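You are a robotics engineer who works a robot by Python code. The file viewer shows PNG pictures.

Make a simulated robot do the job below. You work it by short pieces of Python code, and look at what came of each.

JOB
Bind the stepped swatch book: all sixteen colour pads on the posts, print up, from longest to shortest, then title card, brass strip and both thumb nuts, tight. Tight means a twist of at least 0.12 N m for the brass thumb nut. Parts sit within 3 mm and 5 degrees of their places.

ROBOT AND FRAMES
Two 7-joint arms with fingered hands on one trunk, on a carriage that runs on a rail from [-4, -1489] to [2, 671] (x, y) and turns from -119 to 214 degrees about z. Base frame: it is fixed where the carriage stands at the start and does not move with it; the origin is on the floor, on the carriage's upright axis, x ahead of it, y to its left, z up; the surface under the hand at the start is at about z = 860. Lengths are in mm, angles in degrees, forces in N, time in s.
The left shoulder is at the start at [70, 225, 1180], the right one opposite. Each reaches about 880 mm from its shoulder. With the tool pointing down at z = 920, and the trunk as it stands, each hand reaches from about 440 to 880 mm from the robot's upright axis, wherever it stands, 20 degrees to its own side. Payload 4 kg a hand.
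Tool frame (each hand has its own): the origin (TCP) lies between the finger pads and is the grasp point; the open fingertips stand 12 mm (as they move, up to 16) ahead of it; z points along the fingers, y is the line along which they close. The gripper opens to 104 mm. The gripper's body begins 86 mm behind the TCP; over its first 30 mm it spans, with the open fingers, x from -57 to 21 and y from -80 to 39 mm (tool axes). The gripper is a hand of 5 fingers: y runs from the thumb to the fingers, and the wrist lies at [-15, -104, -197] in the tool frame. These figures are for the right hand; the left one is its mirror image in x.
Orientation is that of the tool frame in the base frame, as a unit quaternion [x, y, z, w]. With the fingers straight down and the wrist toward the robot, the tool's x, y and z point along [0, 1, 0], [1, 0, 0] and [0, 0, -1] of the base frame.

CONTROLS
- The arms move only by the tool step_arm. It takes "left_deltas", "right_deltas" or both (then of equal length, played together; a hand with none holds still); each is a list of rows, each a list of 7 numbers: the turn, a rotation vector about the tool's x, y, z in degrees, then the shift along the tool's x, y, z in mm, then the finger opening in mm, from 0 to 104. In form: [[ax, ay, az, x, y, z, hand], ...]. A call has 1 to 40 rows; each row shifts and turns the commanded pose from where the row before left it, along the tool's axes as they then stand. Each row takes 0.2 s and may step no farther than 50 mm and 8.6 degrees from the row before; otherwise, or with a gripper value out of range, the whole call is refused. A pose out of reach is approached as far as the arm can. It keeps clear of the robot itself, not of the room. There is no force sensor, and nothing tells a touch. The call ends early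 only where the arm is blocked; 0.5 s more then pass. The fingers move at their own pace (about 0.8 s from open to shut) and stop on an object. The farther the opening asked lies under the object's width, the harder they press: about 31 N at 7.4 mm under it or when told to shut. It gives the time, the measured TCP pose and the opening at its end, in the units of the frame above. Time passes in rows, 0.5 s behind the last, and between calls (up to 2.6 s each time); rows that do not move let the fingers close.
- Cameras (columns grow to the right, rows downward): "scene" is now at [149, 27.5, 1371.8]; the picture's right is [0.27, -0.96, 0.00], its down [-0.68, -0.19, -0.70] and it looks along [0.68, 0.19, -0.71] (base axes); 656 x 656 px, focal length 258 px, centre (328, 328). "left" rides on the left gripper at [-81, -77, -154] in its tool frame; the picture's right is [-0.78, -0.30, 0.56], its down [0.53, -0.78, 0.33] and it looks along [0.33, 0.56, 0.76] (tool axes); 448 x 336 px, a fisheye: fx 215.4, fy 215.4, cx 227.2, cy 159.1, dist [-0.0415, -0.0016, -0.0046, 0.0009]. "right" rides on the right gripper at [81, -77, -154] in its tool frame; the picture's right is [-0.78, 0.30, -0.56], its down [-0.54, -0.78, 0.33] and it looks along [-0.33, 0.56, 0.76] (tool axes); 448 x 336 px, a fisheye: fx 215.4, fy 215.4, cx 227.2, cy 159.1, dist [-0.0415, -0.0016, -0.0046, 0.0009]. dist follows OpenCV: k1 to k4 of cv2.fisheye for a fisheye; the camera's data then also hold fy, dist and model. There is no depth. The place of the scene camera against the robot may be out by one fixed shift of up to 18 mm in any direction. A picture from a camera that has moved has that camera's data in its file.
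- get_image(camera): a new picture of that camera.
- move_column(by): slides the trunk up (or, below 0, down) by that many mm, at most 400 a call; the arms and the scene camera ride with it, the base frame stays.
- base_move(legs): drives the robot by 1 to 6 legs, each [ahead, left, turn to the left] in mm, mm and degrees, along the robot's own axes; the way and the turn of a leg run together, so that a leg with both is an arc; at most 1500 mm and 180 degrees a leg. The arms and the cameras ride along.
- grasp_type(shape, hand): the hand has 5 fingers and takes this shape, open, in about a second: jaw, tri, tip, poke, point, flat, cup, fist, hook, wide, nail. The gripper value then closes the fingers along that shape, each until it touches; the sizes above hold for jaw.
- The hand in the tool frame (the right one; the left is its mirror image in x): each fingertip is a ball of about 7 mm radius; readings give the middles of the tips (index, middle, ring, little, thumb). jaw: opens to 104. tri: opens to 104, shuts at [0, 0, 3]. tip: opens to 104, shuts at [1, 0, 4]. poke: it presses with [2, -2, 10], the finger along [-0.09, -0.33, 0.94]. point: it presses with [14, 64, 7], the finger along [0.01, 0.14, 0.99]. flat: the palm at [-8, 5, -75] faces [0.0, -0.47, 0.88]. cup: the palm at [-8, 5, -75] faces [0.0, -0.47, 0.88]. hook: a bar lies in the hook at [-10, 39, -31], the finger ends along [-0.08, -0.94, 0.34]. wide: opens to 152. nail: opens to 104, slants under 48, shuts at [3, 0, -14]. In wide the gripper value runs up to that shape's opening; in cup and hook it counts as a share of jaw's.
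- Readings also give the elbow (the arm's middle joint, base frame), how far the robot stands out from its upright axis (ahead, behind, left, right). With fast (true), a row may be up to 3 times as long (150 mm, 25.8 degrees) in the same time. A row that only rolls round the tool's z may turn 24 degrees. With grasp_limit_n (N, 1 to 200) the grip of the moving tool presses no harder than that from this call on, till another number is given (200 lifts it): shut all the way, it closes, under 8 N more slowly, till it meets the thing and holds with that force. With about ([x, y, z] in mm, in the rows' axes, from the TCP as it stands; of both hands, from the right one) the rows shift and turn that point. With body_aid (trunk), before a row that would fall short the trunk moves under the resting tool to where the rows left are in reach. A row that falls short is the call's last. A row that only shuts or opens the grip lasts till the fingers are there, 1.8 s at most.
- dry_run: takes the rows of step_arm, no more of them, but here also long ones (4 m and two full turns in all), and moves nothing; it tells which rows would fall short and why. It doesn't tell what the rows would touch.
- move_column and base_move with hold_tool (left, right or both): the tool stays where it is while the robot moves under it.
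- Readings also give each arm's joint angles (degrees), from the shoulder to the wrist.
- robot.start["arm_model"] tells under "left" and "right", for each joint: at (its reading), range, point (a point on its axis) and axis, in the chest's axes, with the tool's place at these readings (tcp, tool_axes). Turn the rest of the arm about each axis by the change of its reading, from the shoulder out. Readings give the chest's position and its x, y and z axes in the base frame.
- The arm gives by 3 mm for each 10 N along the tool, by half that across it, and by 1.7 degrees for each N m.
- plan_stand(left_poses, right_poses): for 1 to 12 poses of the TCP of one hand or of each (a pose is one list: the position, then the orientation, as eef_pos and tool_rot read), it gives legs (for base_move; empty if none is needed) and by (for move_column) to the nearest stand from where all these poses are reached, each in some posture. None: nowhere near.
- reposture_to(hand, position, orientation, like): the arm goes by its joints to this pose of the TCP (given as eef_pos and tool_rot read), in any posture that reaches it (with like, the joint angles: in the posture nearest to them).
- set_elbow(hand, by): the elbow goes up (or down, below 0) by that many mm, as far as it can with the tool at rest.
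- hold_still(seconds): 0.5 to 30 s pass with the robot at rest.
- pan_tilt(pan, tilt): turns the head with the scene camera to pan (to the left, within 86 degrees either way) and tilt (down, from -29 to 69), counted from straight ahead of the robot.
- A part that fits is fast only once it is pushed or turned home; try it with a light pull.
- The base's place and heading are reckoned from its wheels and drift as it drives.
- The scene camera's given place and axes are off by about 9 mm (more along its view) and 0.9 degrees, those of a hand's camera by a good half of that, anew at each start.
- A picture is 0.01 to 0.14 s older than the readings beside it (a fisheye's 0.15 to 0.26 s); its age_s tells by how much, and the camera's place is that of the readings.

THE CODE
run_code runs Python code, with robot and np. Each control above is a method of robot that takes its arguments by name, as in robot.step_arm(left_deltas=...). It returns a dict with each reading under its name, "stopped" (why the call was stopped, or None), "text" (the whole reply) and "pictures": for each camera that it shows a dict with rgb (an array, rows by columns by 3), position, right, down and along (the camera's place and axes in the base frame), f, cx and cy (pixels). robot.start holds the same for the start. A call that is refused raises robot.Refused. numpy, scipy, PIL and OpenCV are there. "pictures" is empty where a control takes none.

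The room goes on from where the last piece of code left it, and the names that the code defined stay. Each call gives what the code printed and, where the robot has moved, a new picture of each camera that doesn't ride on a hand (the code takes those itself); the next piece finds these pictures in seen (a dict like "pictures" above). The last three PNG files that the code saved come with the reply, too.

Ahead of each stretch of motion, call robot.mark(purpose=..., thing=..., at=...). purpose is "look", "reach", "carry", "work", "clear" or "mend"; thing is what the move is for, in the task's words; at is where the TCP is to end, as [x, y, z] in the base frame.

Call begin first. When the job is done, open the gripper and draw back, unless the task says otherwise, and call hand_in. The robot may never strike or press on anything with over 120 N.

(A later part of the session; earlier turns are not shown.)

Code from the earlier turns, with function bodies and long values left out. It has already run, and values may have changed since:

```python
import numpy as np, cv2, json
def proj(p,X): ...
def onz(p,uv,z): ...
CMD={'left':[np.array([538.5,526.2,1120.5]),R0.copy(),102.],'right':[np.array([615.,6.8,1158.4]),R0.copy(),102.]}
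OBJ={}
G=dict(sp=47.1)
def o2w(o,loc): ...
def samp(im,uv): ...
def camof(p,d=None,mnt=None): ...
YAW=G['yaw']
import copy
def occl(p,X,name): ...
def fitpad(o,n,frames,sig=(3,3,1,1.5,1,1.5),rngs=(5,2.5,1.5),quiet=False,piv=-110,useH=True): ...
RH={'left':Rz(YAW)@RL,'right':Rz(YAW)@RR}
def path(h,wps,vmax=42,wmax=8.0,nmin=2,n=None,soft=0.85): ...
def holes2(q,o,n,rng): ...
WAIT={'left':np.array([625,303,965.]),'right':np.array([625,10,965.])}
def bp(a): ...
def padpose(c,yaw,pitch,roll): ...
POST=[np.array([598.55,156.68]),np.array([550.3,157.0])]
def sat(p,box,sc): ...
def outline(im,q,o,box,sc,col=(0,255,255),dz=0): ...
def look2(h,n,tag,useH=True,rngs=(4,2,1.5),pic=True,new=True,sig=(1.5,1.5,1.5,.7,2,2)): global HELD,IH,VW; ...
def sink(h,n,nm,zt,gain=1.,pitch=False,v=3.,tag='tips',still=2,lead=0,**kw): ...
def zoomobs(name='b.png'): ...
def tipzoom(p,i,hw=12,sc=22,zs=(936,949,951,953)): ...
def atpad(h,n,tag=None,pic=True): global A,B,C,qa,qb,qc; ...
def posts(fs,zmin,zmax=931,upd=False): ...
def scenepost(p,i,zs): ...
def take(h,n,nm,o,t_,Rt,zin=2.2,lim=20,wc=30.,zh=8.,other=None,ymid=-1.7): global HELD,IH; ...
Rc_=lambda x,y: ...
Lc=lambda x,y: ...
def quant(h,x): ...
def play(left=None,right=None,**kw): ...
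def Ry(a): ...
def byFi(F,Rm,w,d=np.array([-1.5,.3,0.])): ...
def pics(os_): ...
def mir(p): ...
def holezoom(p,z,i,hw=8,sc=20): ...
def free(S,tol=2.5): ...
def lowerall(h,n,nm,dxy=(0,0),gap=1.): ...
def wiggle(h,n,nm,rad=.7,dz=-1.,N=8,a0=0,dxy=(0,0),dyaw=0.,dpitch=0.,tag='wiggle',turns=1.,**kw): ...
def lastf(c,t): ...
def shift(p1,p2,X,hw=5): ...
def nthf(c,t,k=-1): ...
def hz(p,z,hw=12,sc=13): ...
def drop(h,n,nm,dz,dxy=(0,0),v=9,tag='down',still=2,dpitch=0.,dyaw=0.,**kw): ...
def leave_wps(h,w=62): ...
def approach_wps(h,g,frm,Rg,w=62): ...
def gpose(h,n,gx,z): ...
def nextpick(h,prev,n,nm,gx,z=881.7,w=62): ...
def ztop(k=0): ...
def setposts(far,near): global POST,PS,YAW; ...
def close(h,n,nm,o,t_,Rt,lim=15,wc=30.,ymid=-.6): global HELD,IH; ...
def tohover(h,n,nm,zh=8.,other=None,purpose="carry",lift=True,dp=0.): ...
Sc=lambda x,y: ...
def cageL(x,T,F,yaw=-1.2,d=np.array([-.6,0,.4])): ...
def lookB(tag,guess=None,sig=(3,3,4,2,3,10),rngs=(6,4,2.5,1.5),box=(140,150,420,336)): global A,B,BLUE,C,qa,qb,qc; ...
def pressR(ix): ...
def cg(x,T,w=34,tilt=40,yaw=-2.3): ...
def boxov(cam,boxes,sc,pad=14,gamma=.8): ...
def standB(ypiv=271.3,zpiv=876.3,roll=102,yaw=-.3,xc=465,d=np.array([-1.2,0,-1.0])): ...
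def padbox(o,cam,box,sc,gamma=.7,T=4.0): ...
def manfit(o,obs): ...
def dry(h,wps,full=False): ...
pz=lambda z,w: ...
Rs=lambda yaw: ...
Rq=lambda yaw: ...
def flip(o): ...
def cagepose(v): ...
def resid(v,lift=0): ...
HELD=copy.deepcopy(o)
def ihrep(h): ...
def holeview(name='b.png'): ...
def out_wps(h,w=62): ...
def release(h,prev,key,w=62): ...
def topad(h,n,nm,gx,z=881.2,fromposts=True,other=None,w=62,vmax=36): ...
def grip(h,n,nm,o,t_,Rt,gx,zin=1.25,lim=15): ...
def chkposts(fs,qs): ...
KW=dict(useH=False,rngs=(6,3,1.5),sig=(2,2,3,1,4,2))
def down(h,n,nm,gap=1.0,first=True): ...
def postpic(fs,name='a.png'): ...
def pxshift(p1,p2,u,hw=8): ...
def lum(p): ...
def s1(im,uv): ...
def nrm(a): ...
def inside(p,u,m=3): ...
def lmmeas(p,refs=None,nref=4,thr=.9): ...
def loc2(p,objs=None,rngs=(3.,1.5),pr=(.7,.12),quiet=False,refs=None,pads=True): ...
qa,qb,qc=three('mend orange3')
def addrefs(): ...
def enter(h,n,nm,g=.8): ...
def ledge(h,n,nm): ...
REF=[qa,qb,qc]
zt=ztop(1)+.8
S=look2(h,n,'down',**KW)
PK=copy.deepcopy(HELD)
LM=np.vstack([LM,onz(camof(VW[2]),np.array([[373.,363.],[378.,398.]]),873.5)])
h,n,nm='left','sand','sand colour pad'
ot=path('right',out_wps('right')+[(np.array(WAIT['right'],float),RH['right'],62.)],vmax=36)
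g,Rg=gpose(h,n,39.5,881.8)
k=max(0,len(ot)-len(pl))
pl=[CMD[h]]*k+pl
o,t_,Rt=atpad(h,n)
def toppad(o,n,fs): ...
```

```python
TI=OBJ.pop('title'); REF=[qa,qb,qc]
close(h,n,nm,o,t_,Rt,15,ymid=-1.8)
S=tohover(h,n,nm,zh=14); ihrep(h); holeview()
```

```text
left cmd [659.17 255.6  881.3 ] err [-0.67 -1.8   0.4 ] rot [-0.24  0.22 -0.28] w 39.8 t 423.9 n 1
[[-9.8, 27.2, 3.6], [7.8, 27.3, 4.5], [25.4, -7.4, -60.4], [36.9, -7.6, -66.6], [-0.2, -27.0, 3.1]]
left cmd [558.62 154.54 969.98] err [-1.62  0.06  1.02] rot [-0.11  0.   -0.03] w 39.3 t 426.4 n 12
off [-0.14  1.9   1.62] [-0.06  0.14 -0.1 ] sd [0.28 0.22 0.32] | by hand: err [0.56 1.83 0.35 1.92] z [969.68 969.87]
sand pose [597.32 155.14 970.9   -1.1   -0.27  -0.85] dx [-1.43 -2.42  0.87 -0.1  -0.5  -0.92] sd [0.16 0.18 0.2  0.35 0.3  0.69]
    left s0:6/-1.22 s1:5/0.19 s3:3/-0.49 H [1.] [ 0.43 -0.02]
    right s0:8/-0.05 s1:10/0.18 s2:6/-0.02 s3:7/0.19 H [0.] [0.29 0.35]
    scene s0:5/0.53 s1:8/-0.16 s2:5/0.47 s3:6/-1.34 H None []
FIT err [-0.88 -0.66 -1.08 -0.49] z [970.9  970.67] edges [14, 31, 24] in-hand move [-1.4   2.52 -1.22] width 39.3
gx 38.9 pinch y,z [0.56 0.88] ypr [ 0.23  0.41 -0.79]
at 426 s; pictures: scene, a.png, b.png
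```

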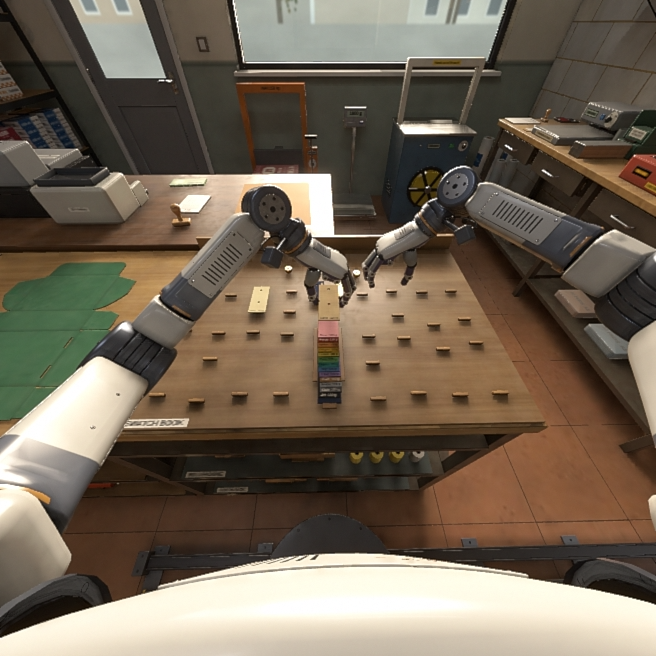

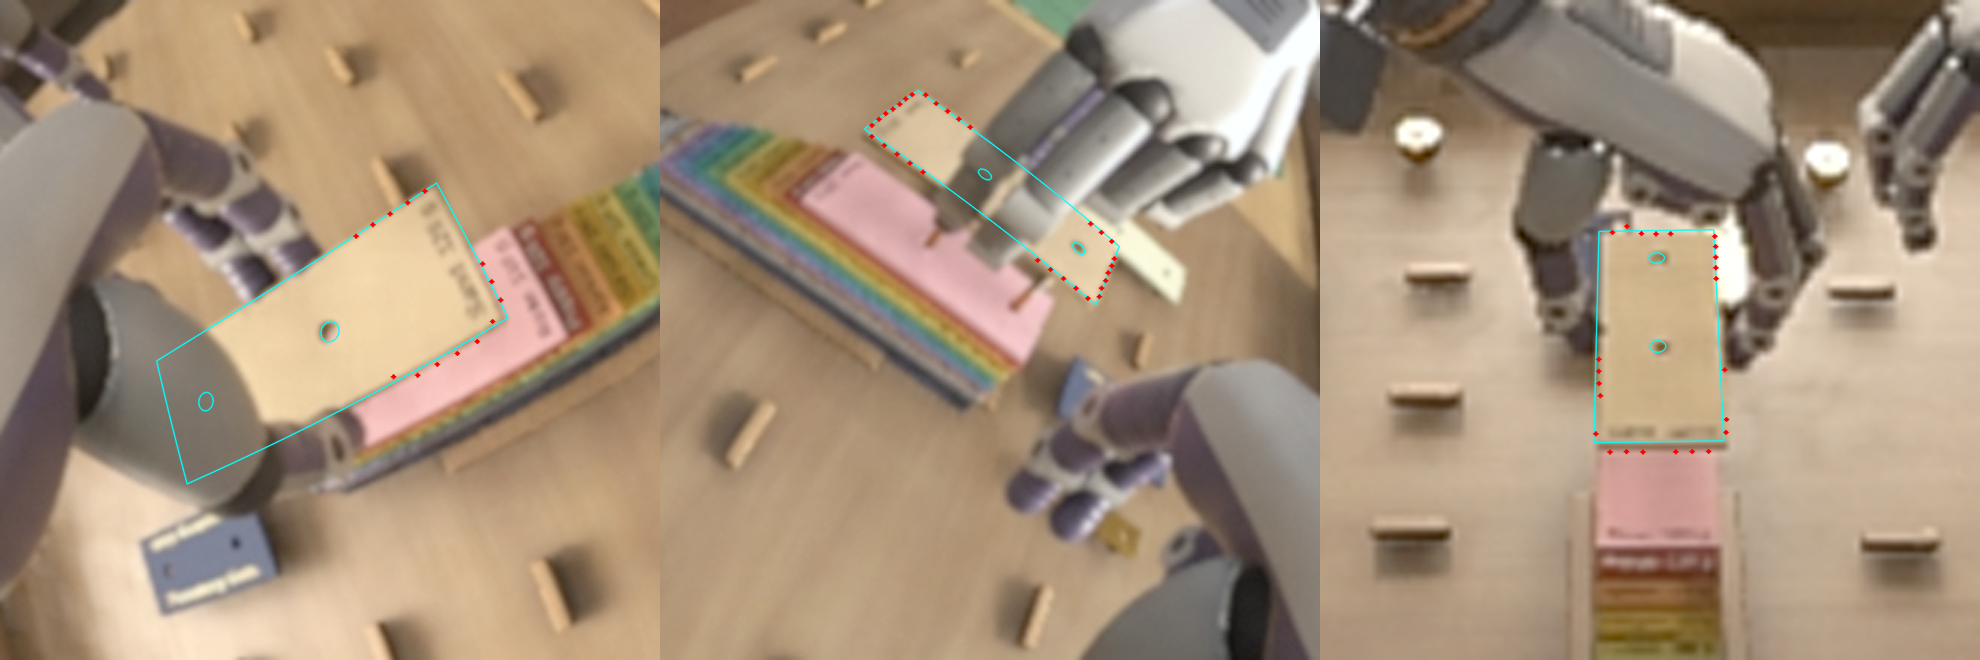

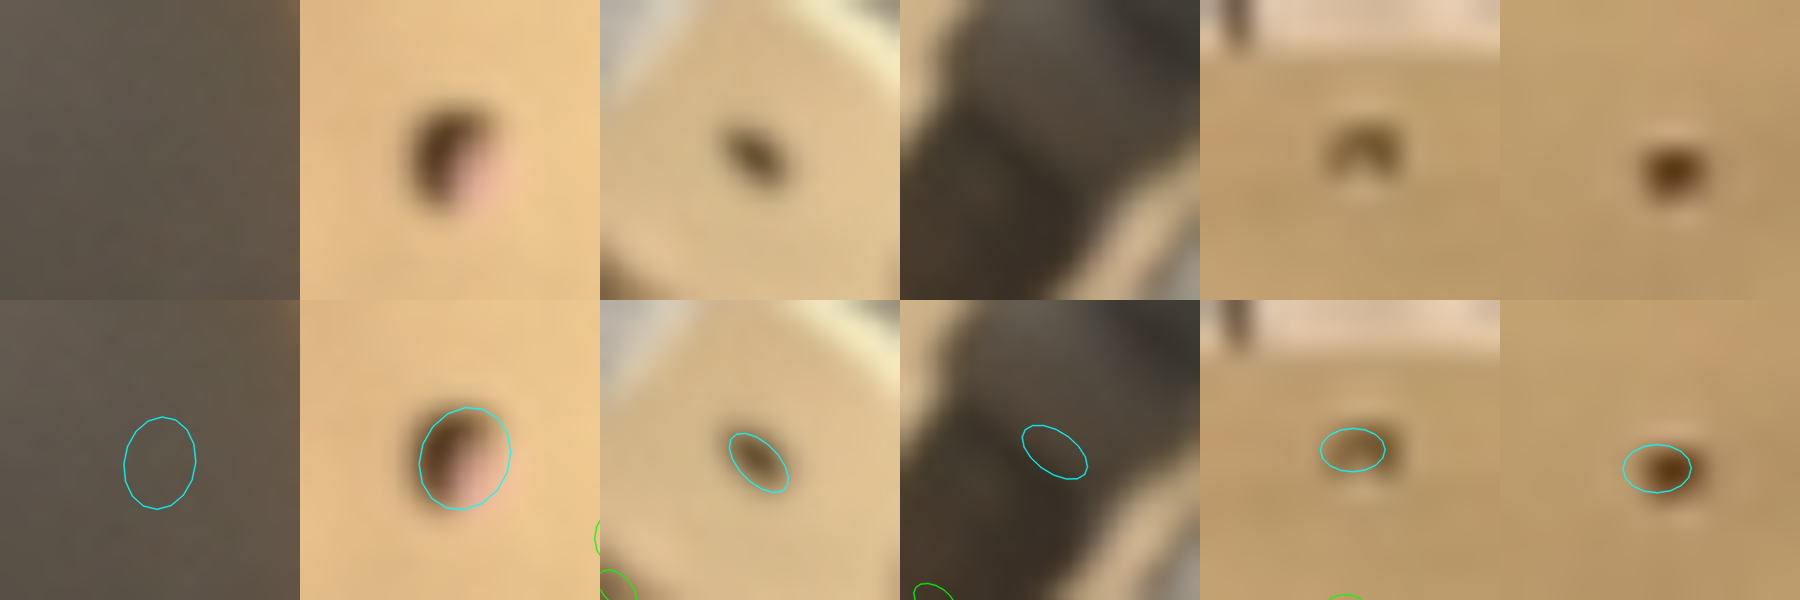

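```python
def scenehole(p,o):
    q=camof(p); out=[]
    for i in(0,1):
        u=proj(q,o2w(o,[-i*G['sp'],0,0]))
        for it in range(3):
            g=np.arange(-3,3.01,.25); U=np.stack(np.meshgrid(g,g),-1); a=samp(p['imf'],u+U).mean(-1); r=np.hypot(U[...,0],U[...,1])
            bg=np.median(a[(r>2.6)&(r<3.2)]); w=np.clip(bg-a-.04*bg,0,None)*(r<2.6)
            if w.sum()<1: break
            u=u+(U*w[...,None]).sum((0,1))/w.sum()
        else: out.append((i,u,w.max()/bg))
    return out
print([(i,u-proj(camof(VW[2]),o2w(HELD,[-i*G['sp'],0,0])),c) for i,u,c in scenehole(VW[2],HELD)])
print(VW[2]['d'],VW[0]['d'],VW[1]['d'],len(VW[0]['lm']),len(VW[1]['lm']))
```

```text
[(0, array([0.56, 0.02]), np.float32(0.32459036)), (1, array([0.75, 0.2 ]), np.float32(0.45359114))]
[-0.34  0.79  0.01 -0.04 -0.01 -0.04] [ 2.39  0.82  1.84  0.06 -0.08 -0.05] [-1.05 -0.76 -0.39 -0.1  -0.03 -0.06] 7 4
at 426 s; pictures: none, as the robot has not moved
```

```python
_holes2=holes2
def holes2(q,o,n,rng):
    if q['cam']!='scene': return _holes2(q,o,n,rng)
    if o['p'][2]<954.5: return None
    out=[]
    for i,u,c in scenehole(q,o):
        X=o2w(o,[-i*G['sp'],0,0]); u0=proj(q,X)
        if c>.2 and np.abs(u-u0).max()<2.2 and not occl(q,X[None],n)[0]: out+= [np.r_[i,u[0],u[1]+.1]]*2
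    return np.array(out) if out else None
S=look2(h,n,'hover',new=False,rngs=(2,1.5),sig=(2,2,2,1.5,3,3)); ihrep(h)
S=sink(h,n,nm,956.6,pitch=True,v=6,rngs=(2.5,1.5)); ihrep(h); holeview()
```

```text
off [-0.14  1.9   1.61] [-0.06  0.14 -0.1 ] sd [0.28 0.22 0.32] | by hand: err [-0.88 -0.66 -1.08 -0.49] z [970.9  970.67]
sand pose [597.17 154.35 971.12  -1.54  -0.64  -0.69] dx [-0.15 -0.48 -0.03 -0.44 -0.37  0.16] sd [0.15 0.15 0.19 0.29 0.27 0.7 ]
    left s0:6/-1.34 s1:5/0.14 s3:3/-0.32 H [1.] [ 0.43 -0.5 ]
    right s0:8/-0.27 s1:10/0.51 s2:7/0.02 s3:7/0.19 H [0.] [0.14 0.5 ]
    scene s0:5/0.40 s1:6/-0.13 s2:5/0.59 s3:6/-1.16 H [0. 0. 1. 1.] [-0.23 -0.16 -0.23 -0.16 -0.56 -0.23 -0.56 -0.23]
FIT err [-1.03 -1.45 -1.23 -0.9 ] z [971.12 970.58] edges [14, 32, 22] in-hand move [-0.14  0.78 -0.22] width 39.3
gx 38.7 pinch y,z [1.05 0.91] ypr [ 0.67  0.78 -0.63]
corr [  1.12   1.01 -14.09] [0.01 0.64 0.65]
left cmd [559.74 155.55 955.89] err [ 0.46 -0.15  1.61] rot [-0.24  0.05 -0.22] w 39.3 t 427.5 n 5
off [-0.    0.21  1.29] [-0.28  0.2  -0.29] sd [0.19 0.25 0.4 ] | by hand: err [ 0.24 -1.83  0.03 -1.67] z [956.24 956.29]
sand pose [598.55 154.57 956.96  -0.74   0.16   0.13] dx [0.11 0.37 0.79 0.34 0.11 1.04] sd [0.16 0.15 0.19 0.27 0.28 0.72]
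    left s0:7/1.12 s1:5/0.27 H [1.] [ 0.18 -0.35]
    right s0:6/0.13 s1:10/0.46 s2:7/0.39 s3:7/-0.01 H [0.] [0.29 0.21]
    scene s0:4/0.36 s1:7/-0.26 s2:5/0.06 s3:7/0.60 H [0. 0. 1. 1.] [-0.2   0.12 -0.2   0.12  0.03 -0.01  0.03 -0.01]
FIT err [ 0.35 -1.23  0.14 -1.36] z [956.96 957.1 ] edges [12, 30, 23] in-hand move [ 0.09 -0.59 -0.72] width 39.3
gx 38.8 pinch y,z [0.68 0.11] ypr [0.33 0.68 0.41]
at 428 s; pictures: scene, a.png, b.png
```

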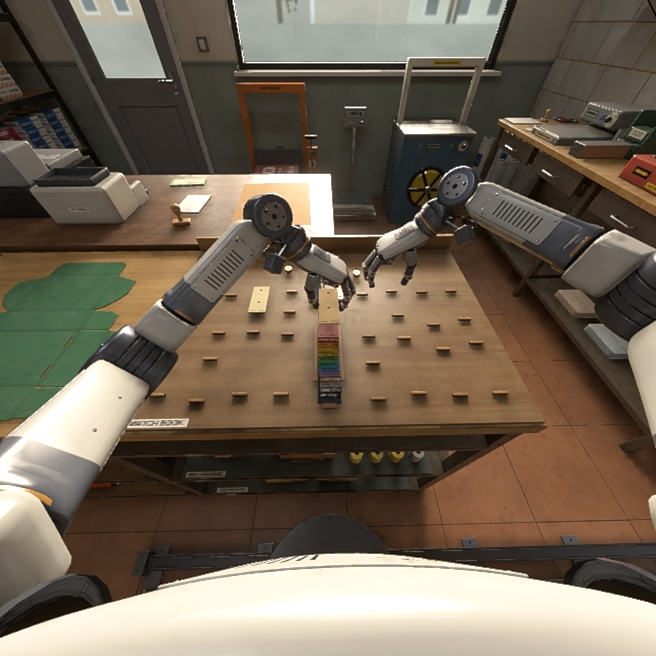

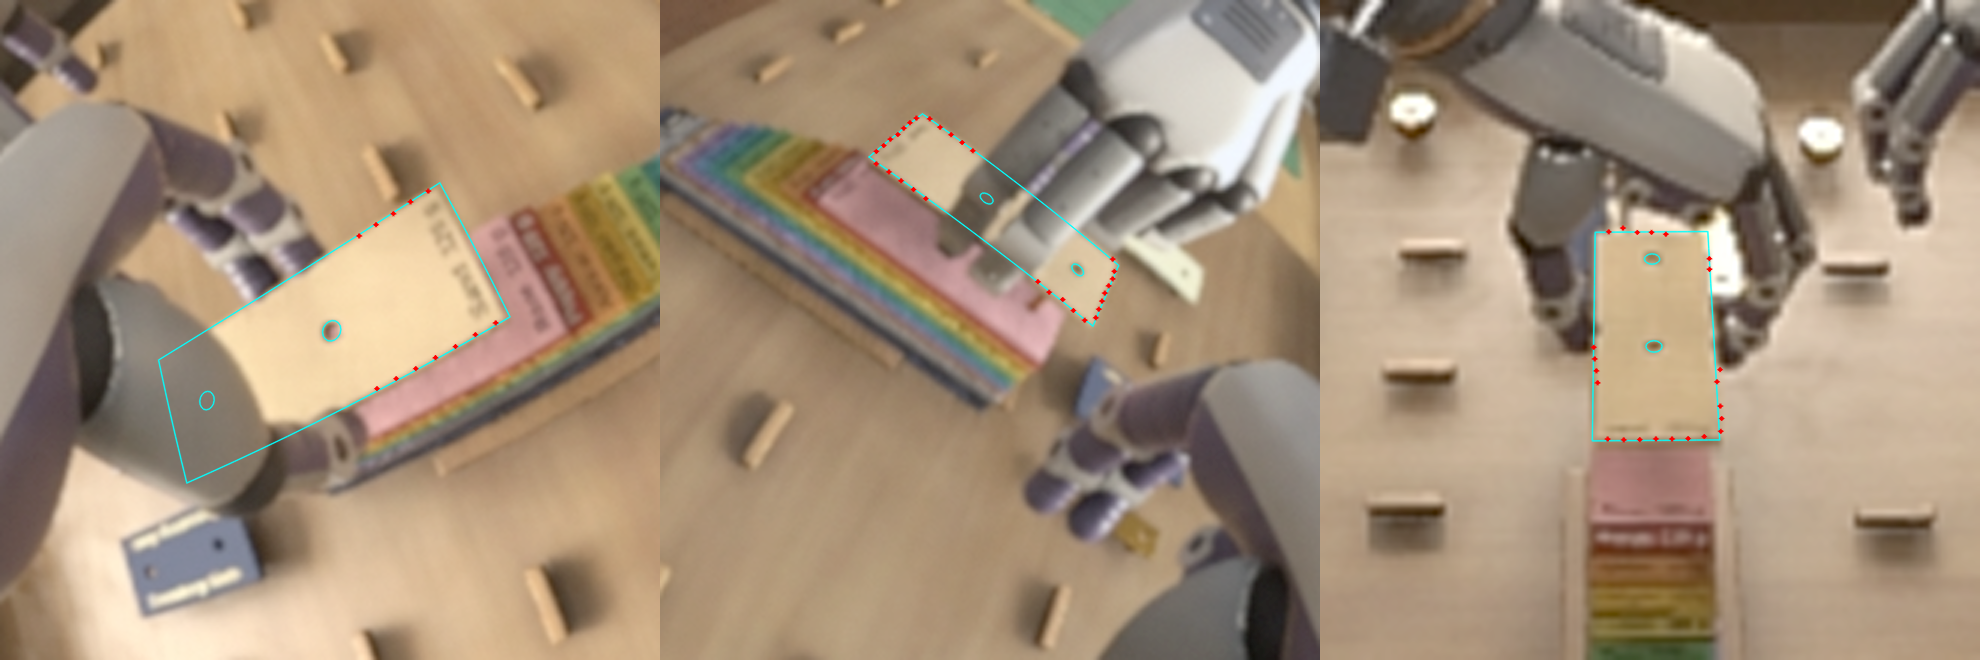

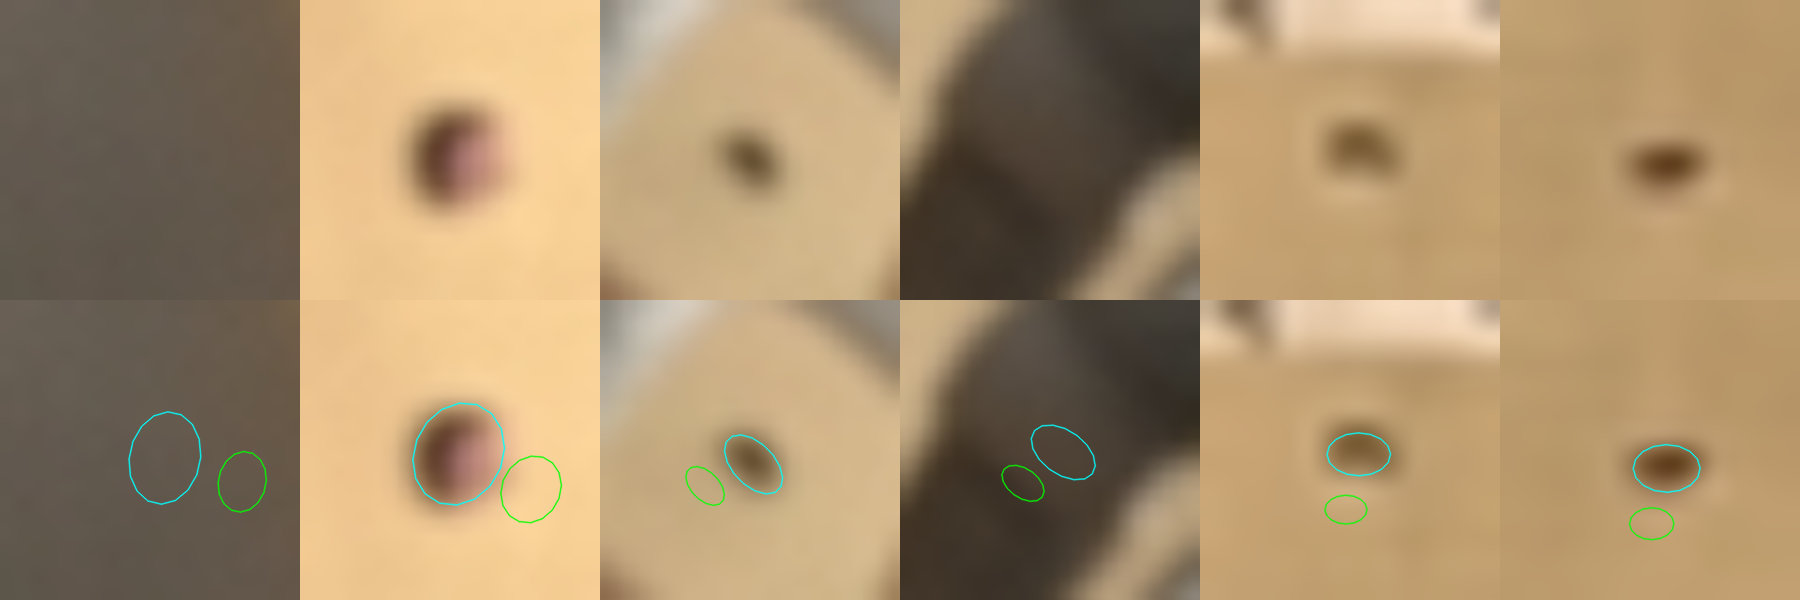

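```python
S=sink(h,n,nm,951.4,gain=.9,lead=2,v=2.5,useH=False,rngs=(2.5,1.5)); ihrep(h); holeview()
```

```text
corr [-0.22  1.2  -5.63] [-0.    0.   -0.14]
left cmd [559.53 156.75 950.26] err [ 0.47 -0.05  1.54] rot [-0.24  0.05 -0.08] w 39.3 t 429.0 n 7
off [-0.02  0.12  1.17] [-0.2   0.05 -0.17] sd [0.22 0.22 0.4 ] | by hand: err [ 0.12 -0.13 -0.09 -0.24] z [951.32 951.33]
sand pose [598.63 156.19 950.71  -0.28   0.27   0.41] dx [ 0.31  0.2  -0.44  0.48  0.26  0.2 ] sd [0.26 0.29 0.3  0.38 0.42 0.73]
    left s0:7/0.81 s1:5/0.21 s3:3/1.38 H None []
    right s0:6/0.16 s1:10/0.33 s2:7/0.21 s3:7/-0.01 H None []
    scene s0:2/-0.10 s1:7/0.09 s2:3/0.10 s3:7/0.30 H None []
FIT err [ 0.43  0.39  0.22 -0.12] z [950.71 950.93] edges [15, 30, 19] in-hand move [ 0.32 -0.53  0.61] width 39.3
gx 39.1 pinch y,z [0.48 0.55] ypr [-0.15  0.42  0.6 ]
at 429 s; pictures: scene, a.png, b.png
```

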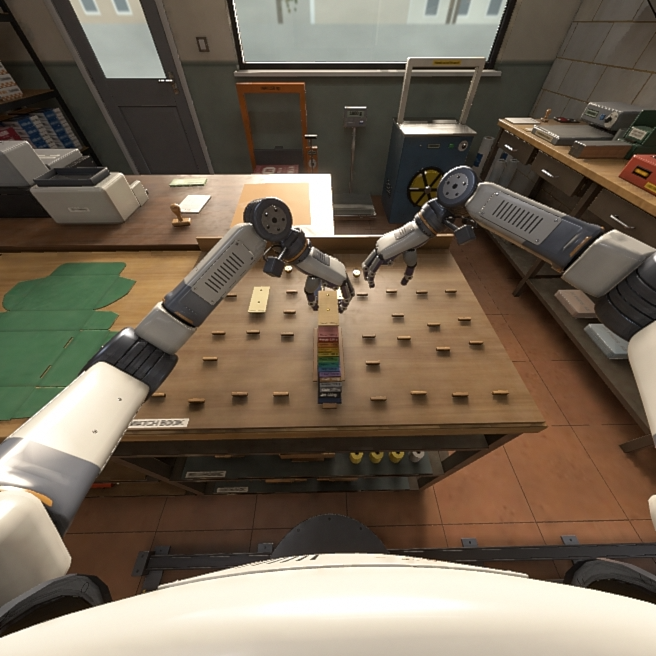

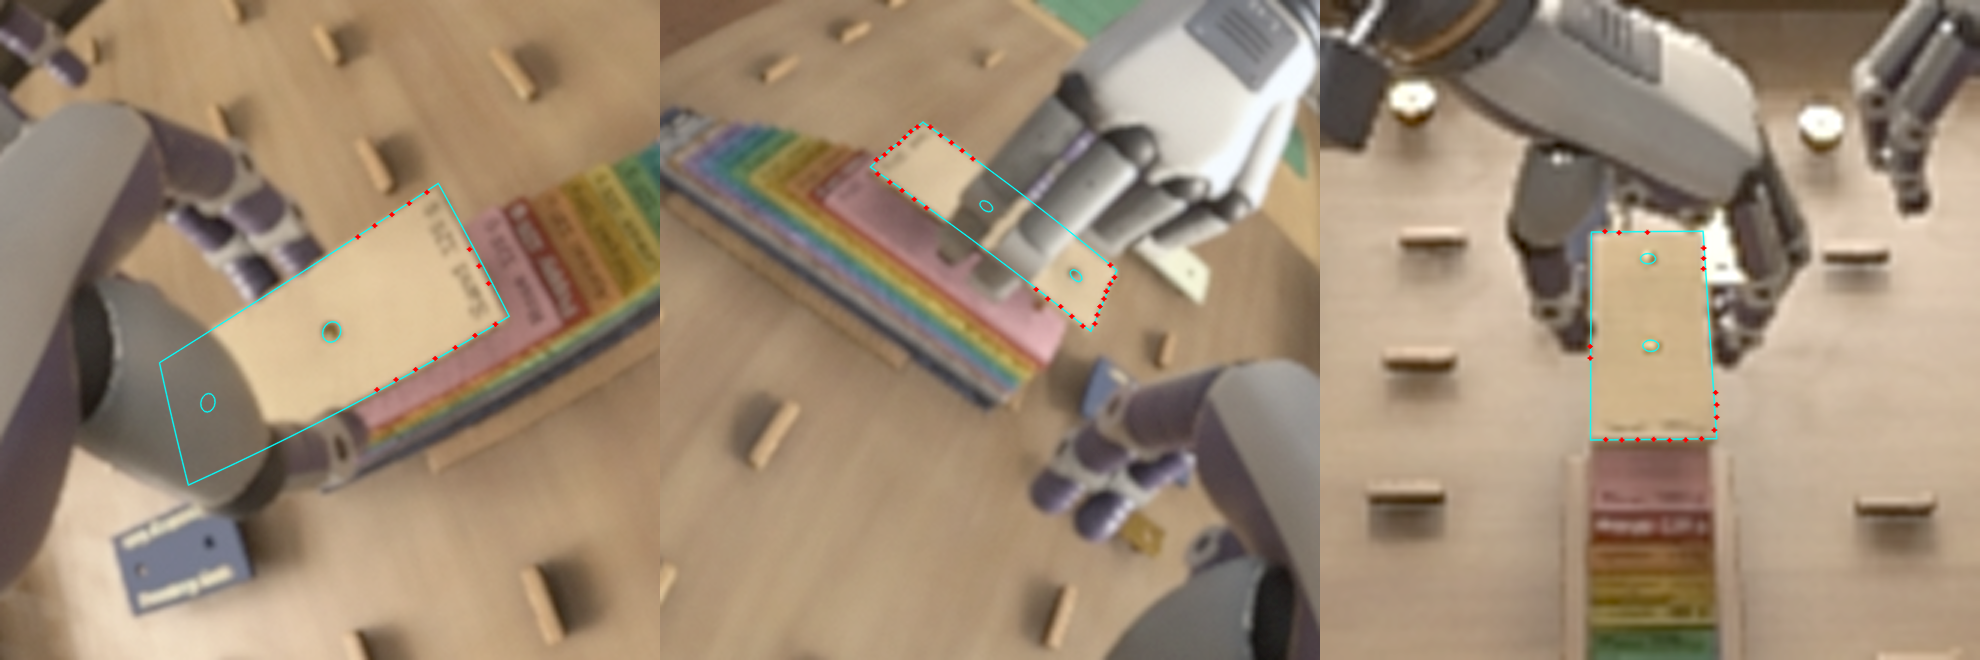

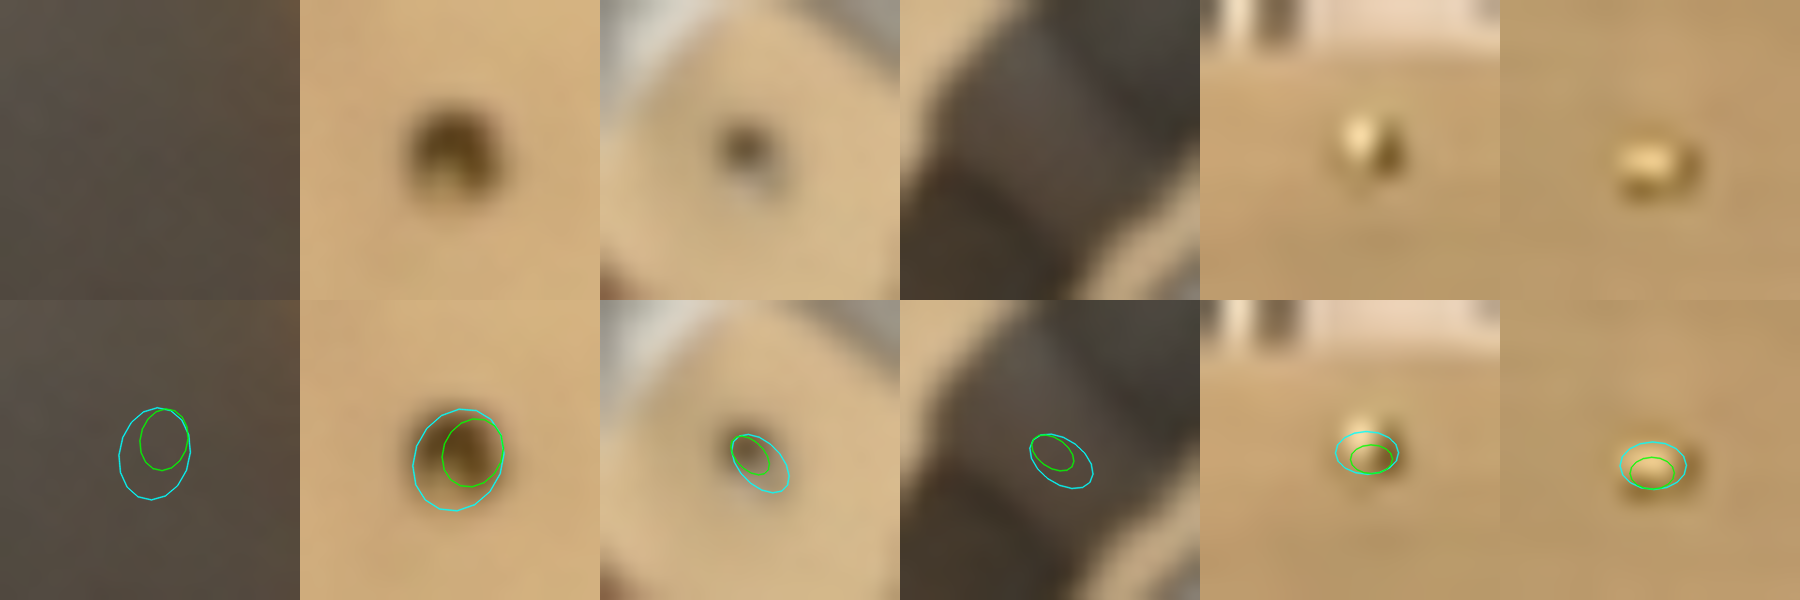

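```python
KW2=dict(useH=False,rngs=(3.5,2,1.5),sig=(1,1,2,1,3,1.5))
S=sink(h,n,nm,936.0,gain=.4,v=6,tag='ledge',**KW2); ihrep(h); holeview()
```

```text
corr [ -0.13   0.01 -14.82] [-0.    0.   -0.25]
left cmd [559.4  156.76 935.45] err [0.4  0.44 0.75] rot [-0.24 -0.07  0.16] w 39.3 t 430.1 n 5
off [0.14 0.83 1.92] [-0.16  0.01  0.11] sd [0.16 0.19 0.35] | by hand: err [0.46 1.14 0.25 0.6 ] z [936.66 936.85]
sand pose [598.77 156.93 936.02  -0.18   0.51   0.49] dx [ 0.11 -0.06 -0.45  0.07  0.28  0.03] sd [0.25 0.32 0.38 0.47 0.55 0.75]
    left s0:7/0.30 s1:4/0.11 s3:6/1.05 H None []
    right s0:5/0.09 s1:10/0.18 s2:7/0.34 s3:7/-0.01 H None []
    scene s0:2/-0.15 s1:5/-0.34 s2:2/-1.47 s3:7/-0.09 H None []
FIT err [0.57 1.13 0.35 0.53] z [936.02 936.45] edges [17, 29, 16] in-hand move [0.11 0.01 0.63] width 39.3
gx 39.2 pinch y,z [0.54 1.  ] ypr [-0.22  0.14  0.63]
at 430 s; pictures: scene, a.png, b.png
```

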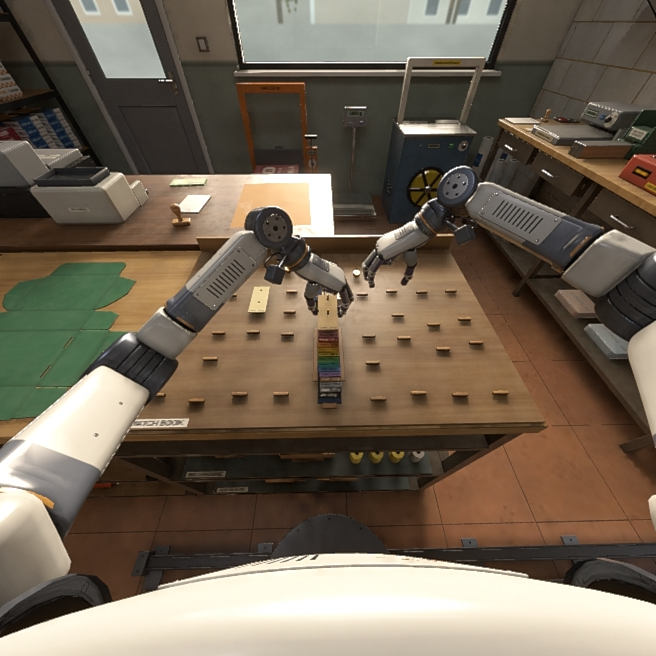

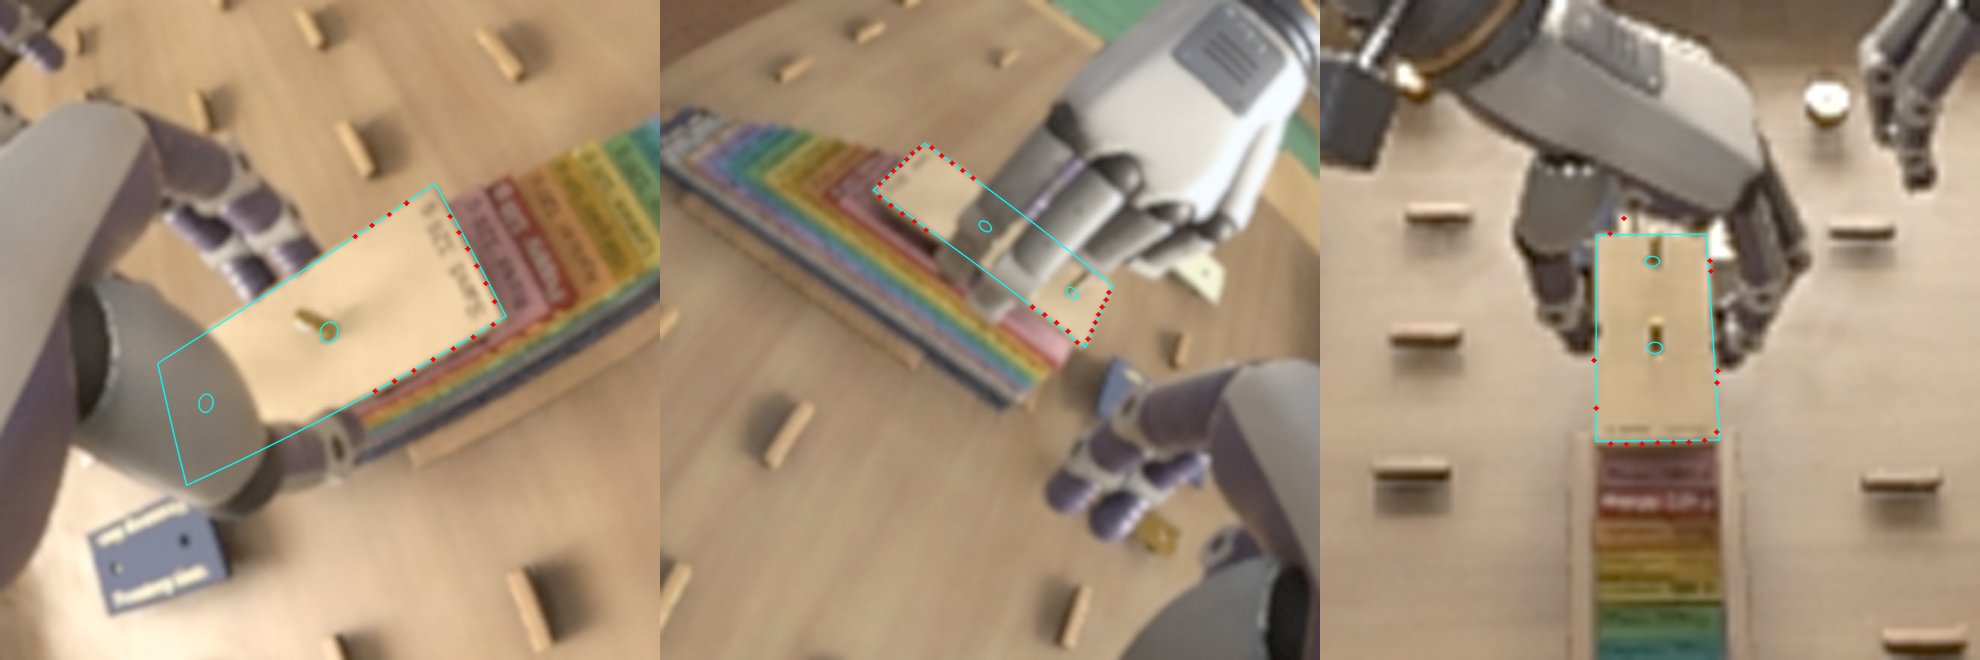

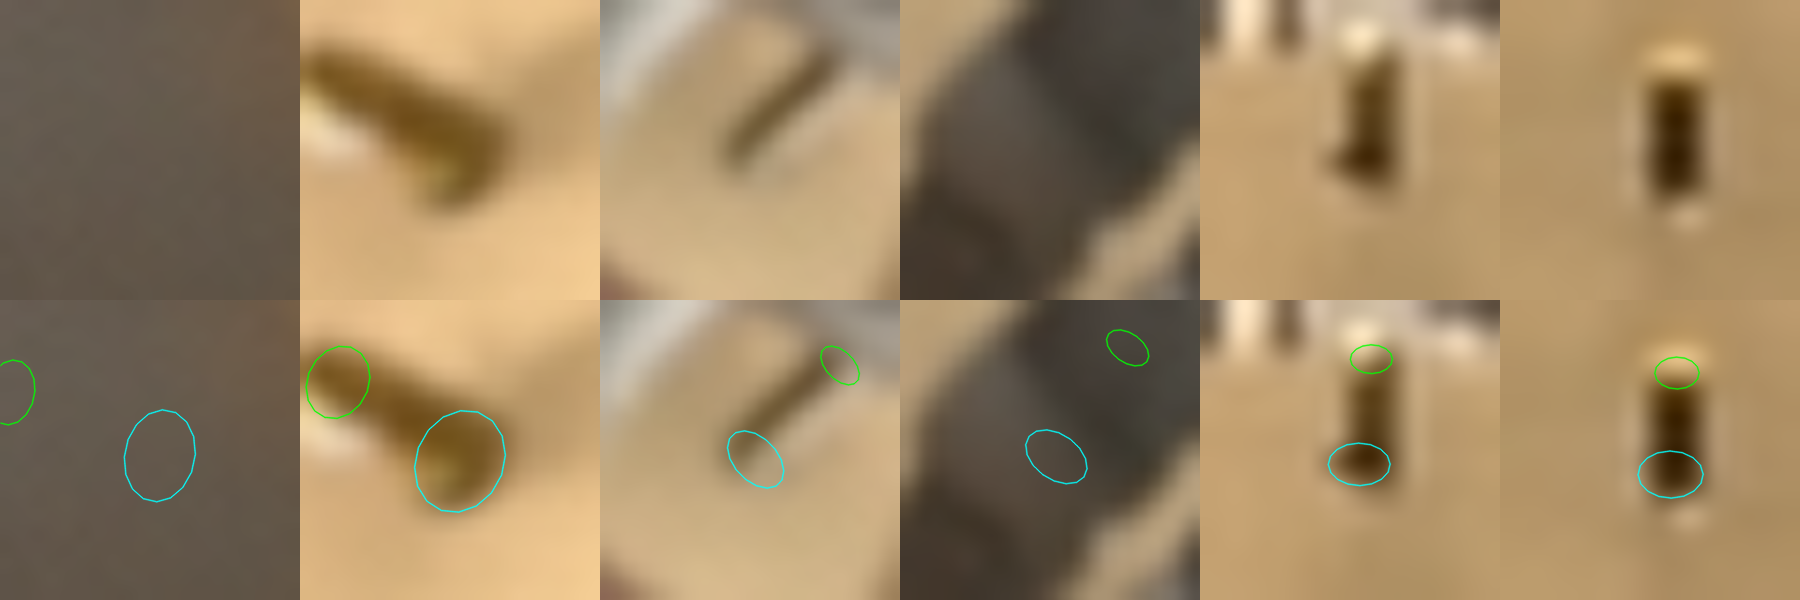

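```python
S=sink(h,n,nm,931.4,gain=.65,pitch=True,lead=1,v=1.1,tag='past',**KW2); ihrep(h); holeview()
```

```text
corr [-0.3  -0.42 -4.93] [-0.   -0.33 -0.46]
left cmd [559.1  156.34 930.52] err [-0.1  -1.24  1.08] rot [-0.13 -0.2   0.16] w 39.7 t 431.8 n 8
off [-0.45  0.26  1.92] [-0.16 -0.46  0.04] sd [0.17 0.19 0.36] | by hand: err [-0.32 -0.23 -0.53 -0.38] z [931.64 931.4 ]
sand pose [598.1  155.68 931.15  -0.51  -0.37   0.5 ] dx [ 0.21 -0.03 -0.54  0.2  -0.08  0.01] sd [0.24 0.31 0.37 0.45 0.52 0.75]
    left s0:7/0.27 s1:5/0.07 s3:7/0.87 H None []
    right s0:5/0.09 s1:10/0.24 s2:7/0.33 s3:7/-0.03 H None []
    scene s0:2/0.23 s1:4/-0.16 s2:3/-0.13 s3:7/0.10 H None []
FIT err [-0.1  -0.12 -0.32 -0.44] z [931.15 930.84] edges [19, 29, 16] in-hand move [ 0.21 -0.11  0.49] width 39.7
gx 39.4 pinch y,z [0.56 1.54] ypr [-0.41  0.23  0.64]
at 432 s; pictures: scene, a.png, b.png
```

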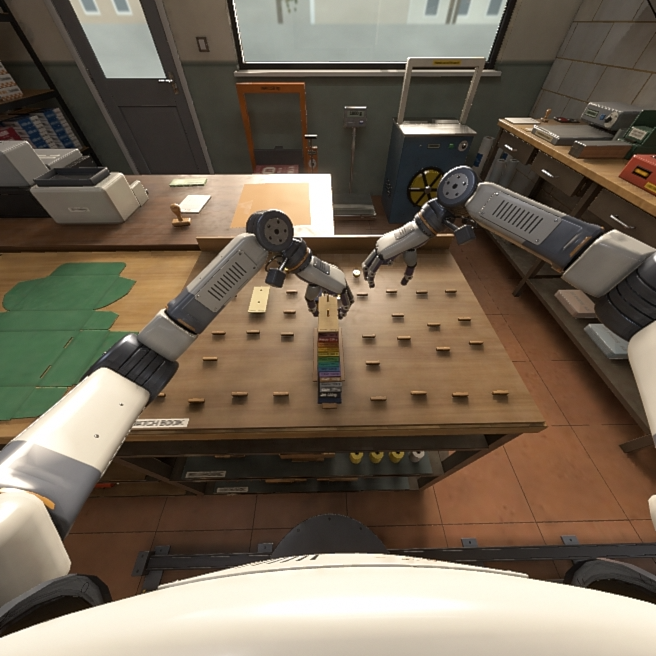

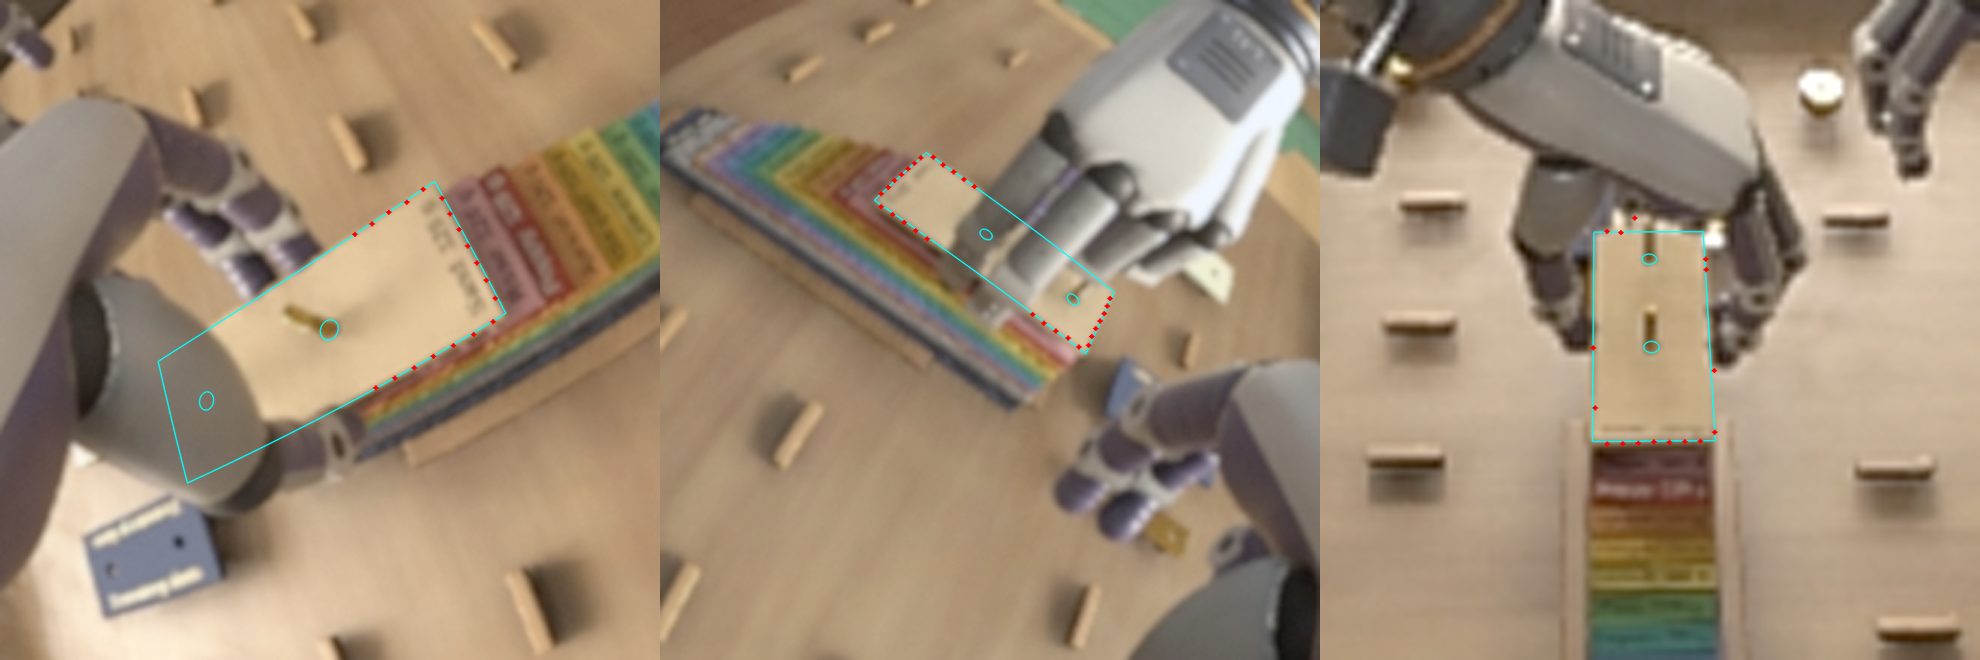

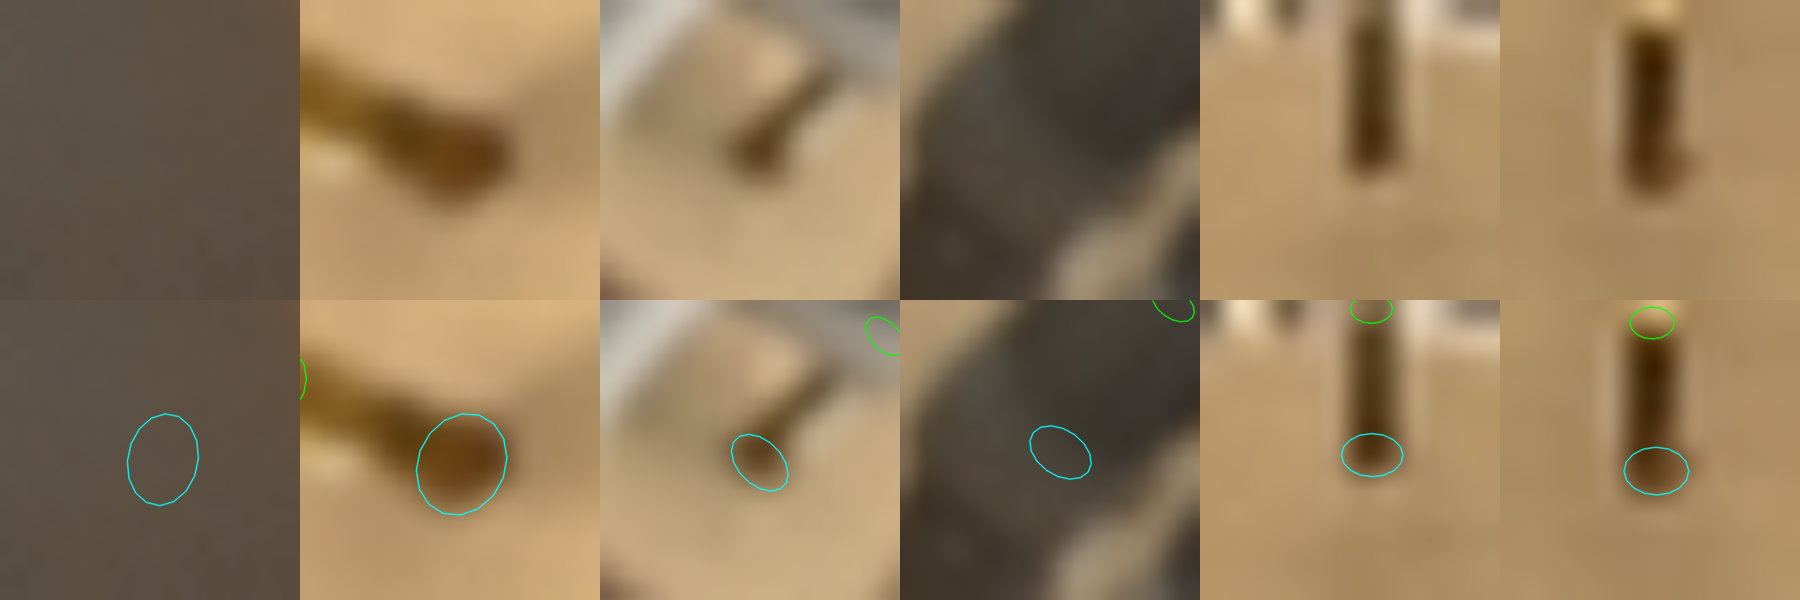

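```python
p0,Rc,w=CMD[h]; p1=p0+[0,.1,-2.9]; robot.mark(purpose="carry",thing=nm,at=p1.tolist()); play(left=[[p0+[0,.1,-1.5],Rc,w],[p1,Rc,w]])
PK=copy.deepcopy(HELD); release('left',nm,'sand')
LM=np.vstack([LM,onz(camof(VW[2]),np.array([[291.5,292.5],[289.,313.]]),873.5)]); print(LM[-2:],addrefs())
h,n,nm='left','cream','ivory colour pad'
o,t_,Rt=topad(h,n,nm,34.5,z=881.8)
chkposts([qa,qb],qc); tp=toppad(PK,'sand',[qa,qb,qc])
postpic([REF[2],qc],'b.png')
```

```text
left cmd [559.1  156.44 927.62] err [-0.6  -0.94  2.08] rot [-0.24 -0.2   0.17] w 39.4 t 432.4 n 2
left cmd [559.1  156.44 927.62] err [-0.5  -0.84  1.78] rot [-0.13 -0.2   0.16] w 62.7 t 433.9 n 1
[[693.85 254.93 873.5 ]
 [613.94 256.5  873.5 ]] 8
left cmd [665.83 339.47 881.3 ] err [-1.43 -1.27  0.6 ] rot [-0.11  0.    0.12] w 62.4 t 437.1 n 15
right at cream d [-0.92 -0.61 -0.17 -0.15  0.02 -0.06] sd [0.13 0.13 0.16 0.06 0.06 0.03] n 51 lm 10 rms 0.75
left at cream d [ 1.44 -0.73  1.1  -0.29 -0.01 -0.11] sd [0.18 0.33 0.55 0.11 0.18 0.07] n 25 lm 2 rms 0.76
scene at cream d [-0.35  0.69  0.06 -0.04  0.   -0.04] sd [0.34 0.5  0.33 0.03 0.04 0.02] n 129 lm 23 rms 0.46
off [-0.68 -0.26  0.76]
cream pose [700.11 341.21 880.14  -0.38  -0.02   0.04] dx [ 0.07  0.01  0.1  -0.03 -0.02  0.04] sd [0.31 0.43 0.24 0.44 0.17 0.29]
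    right s0:7/-0.13 s1:7/-0.38 s2:6/-0.01 s3:7/-0.21 H None []
    left s0:5/0.04 s1:4/-0.16 s3:7/0.08 H None []
    scene s0:16/-0.06 s1:13/0.04 s2:5/0.04 s3:7/0.05 H None []
in hand [34.96 -2.23  1.8 ]
scene y: far -0.12 [ 0.  -0.  -0.1 -0.1 -0.1 -0.2 -0.4 -0.5]  near -0.06 [-0.  -0.1 -0.1 -0.1 -0.1 -0.1 -0.1 -0.1]
sand pose [597.92 155.58 927.46  -0.47   0.27  -0.18] dx [-0.29 -0.4  -0.63  0.42  0.27 -0.18] sd [0.22 0.21 0.18 0.34 0.37 0.47]
    right s0:17/0.08 s1:18/0.22 s2:7/0.06 s3:7/0.38 H None []
    left s0:14/0.41 s1:9/0.04 s2:7/0.23 H None []
    scene s0:18/0.02 s1:17/0.08 s2:3/0.16 s3:7/0.52 H None []
want 928.2 holes [597.92 155.58 927.46 549.62 155.97 927.69]
at 437 s; pictures: scene, a.png, b.png
```

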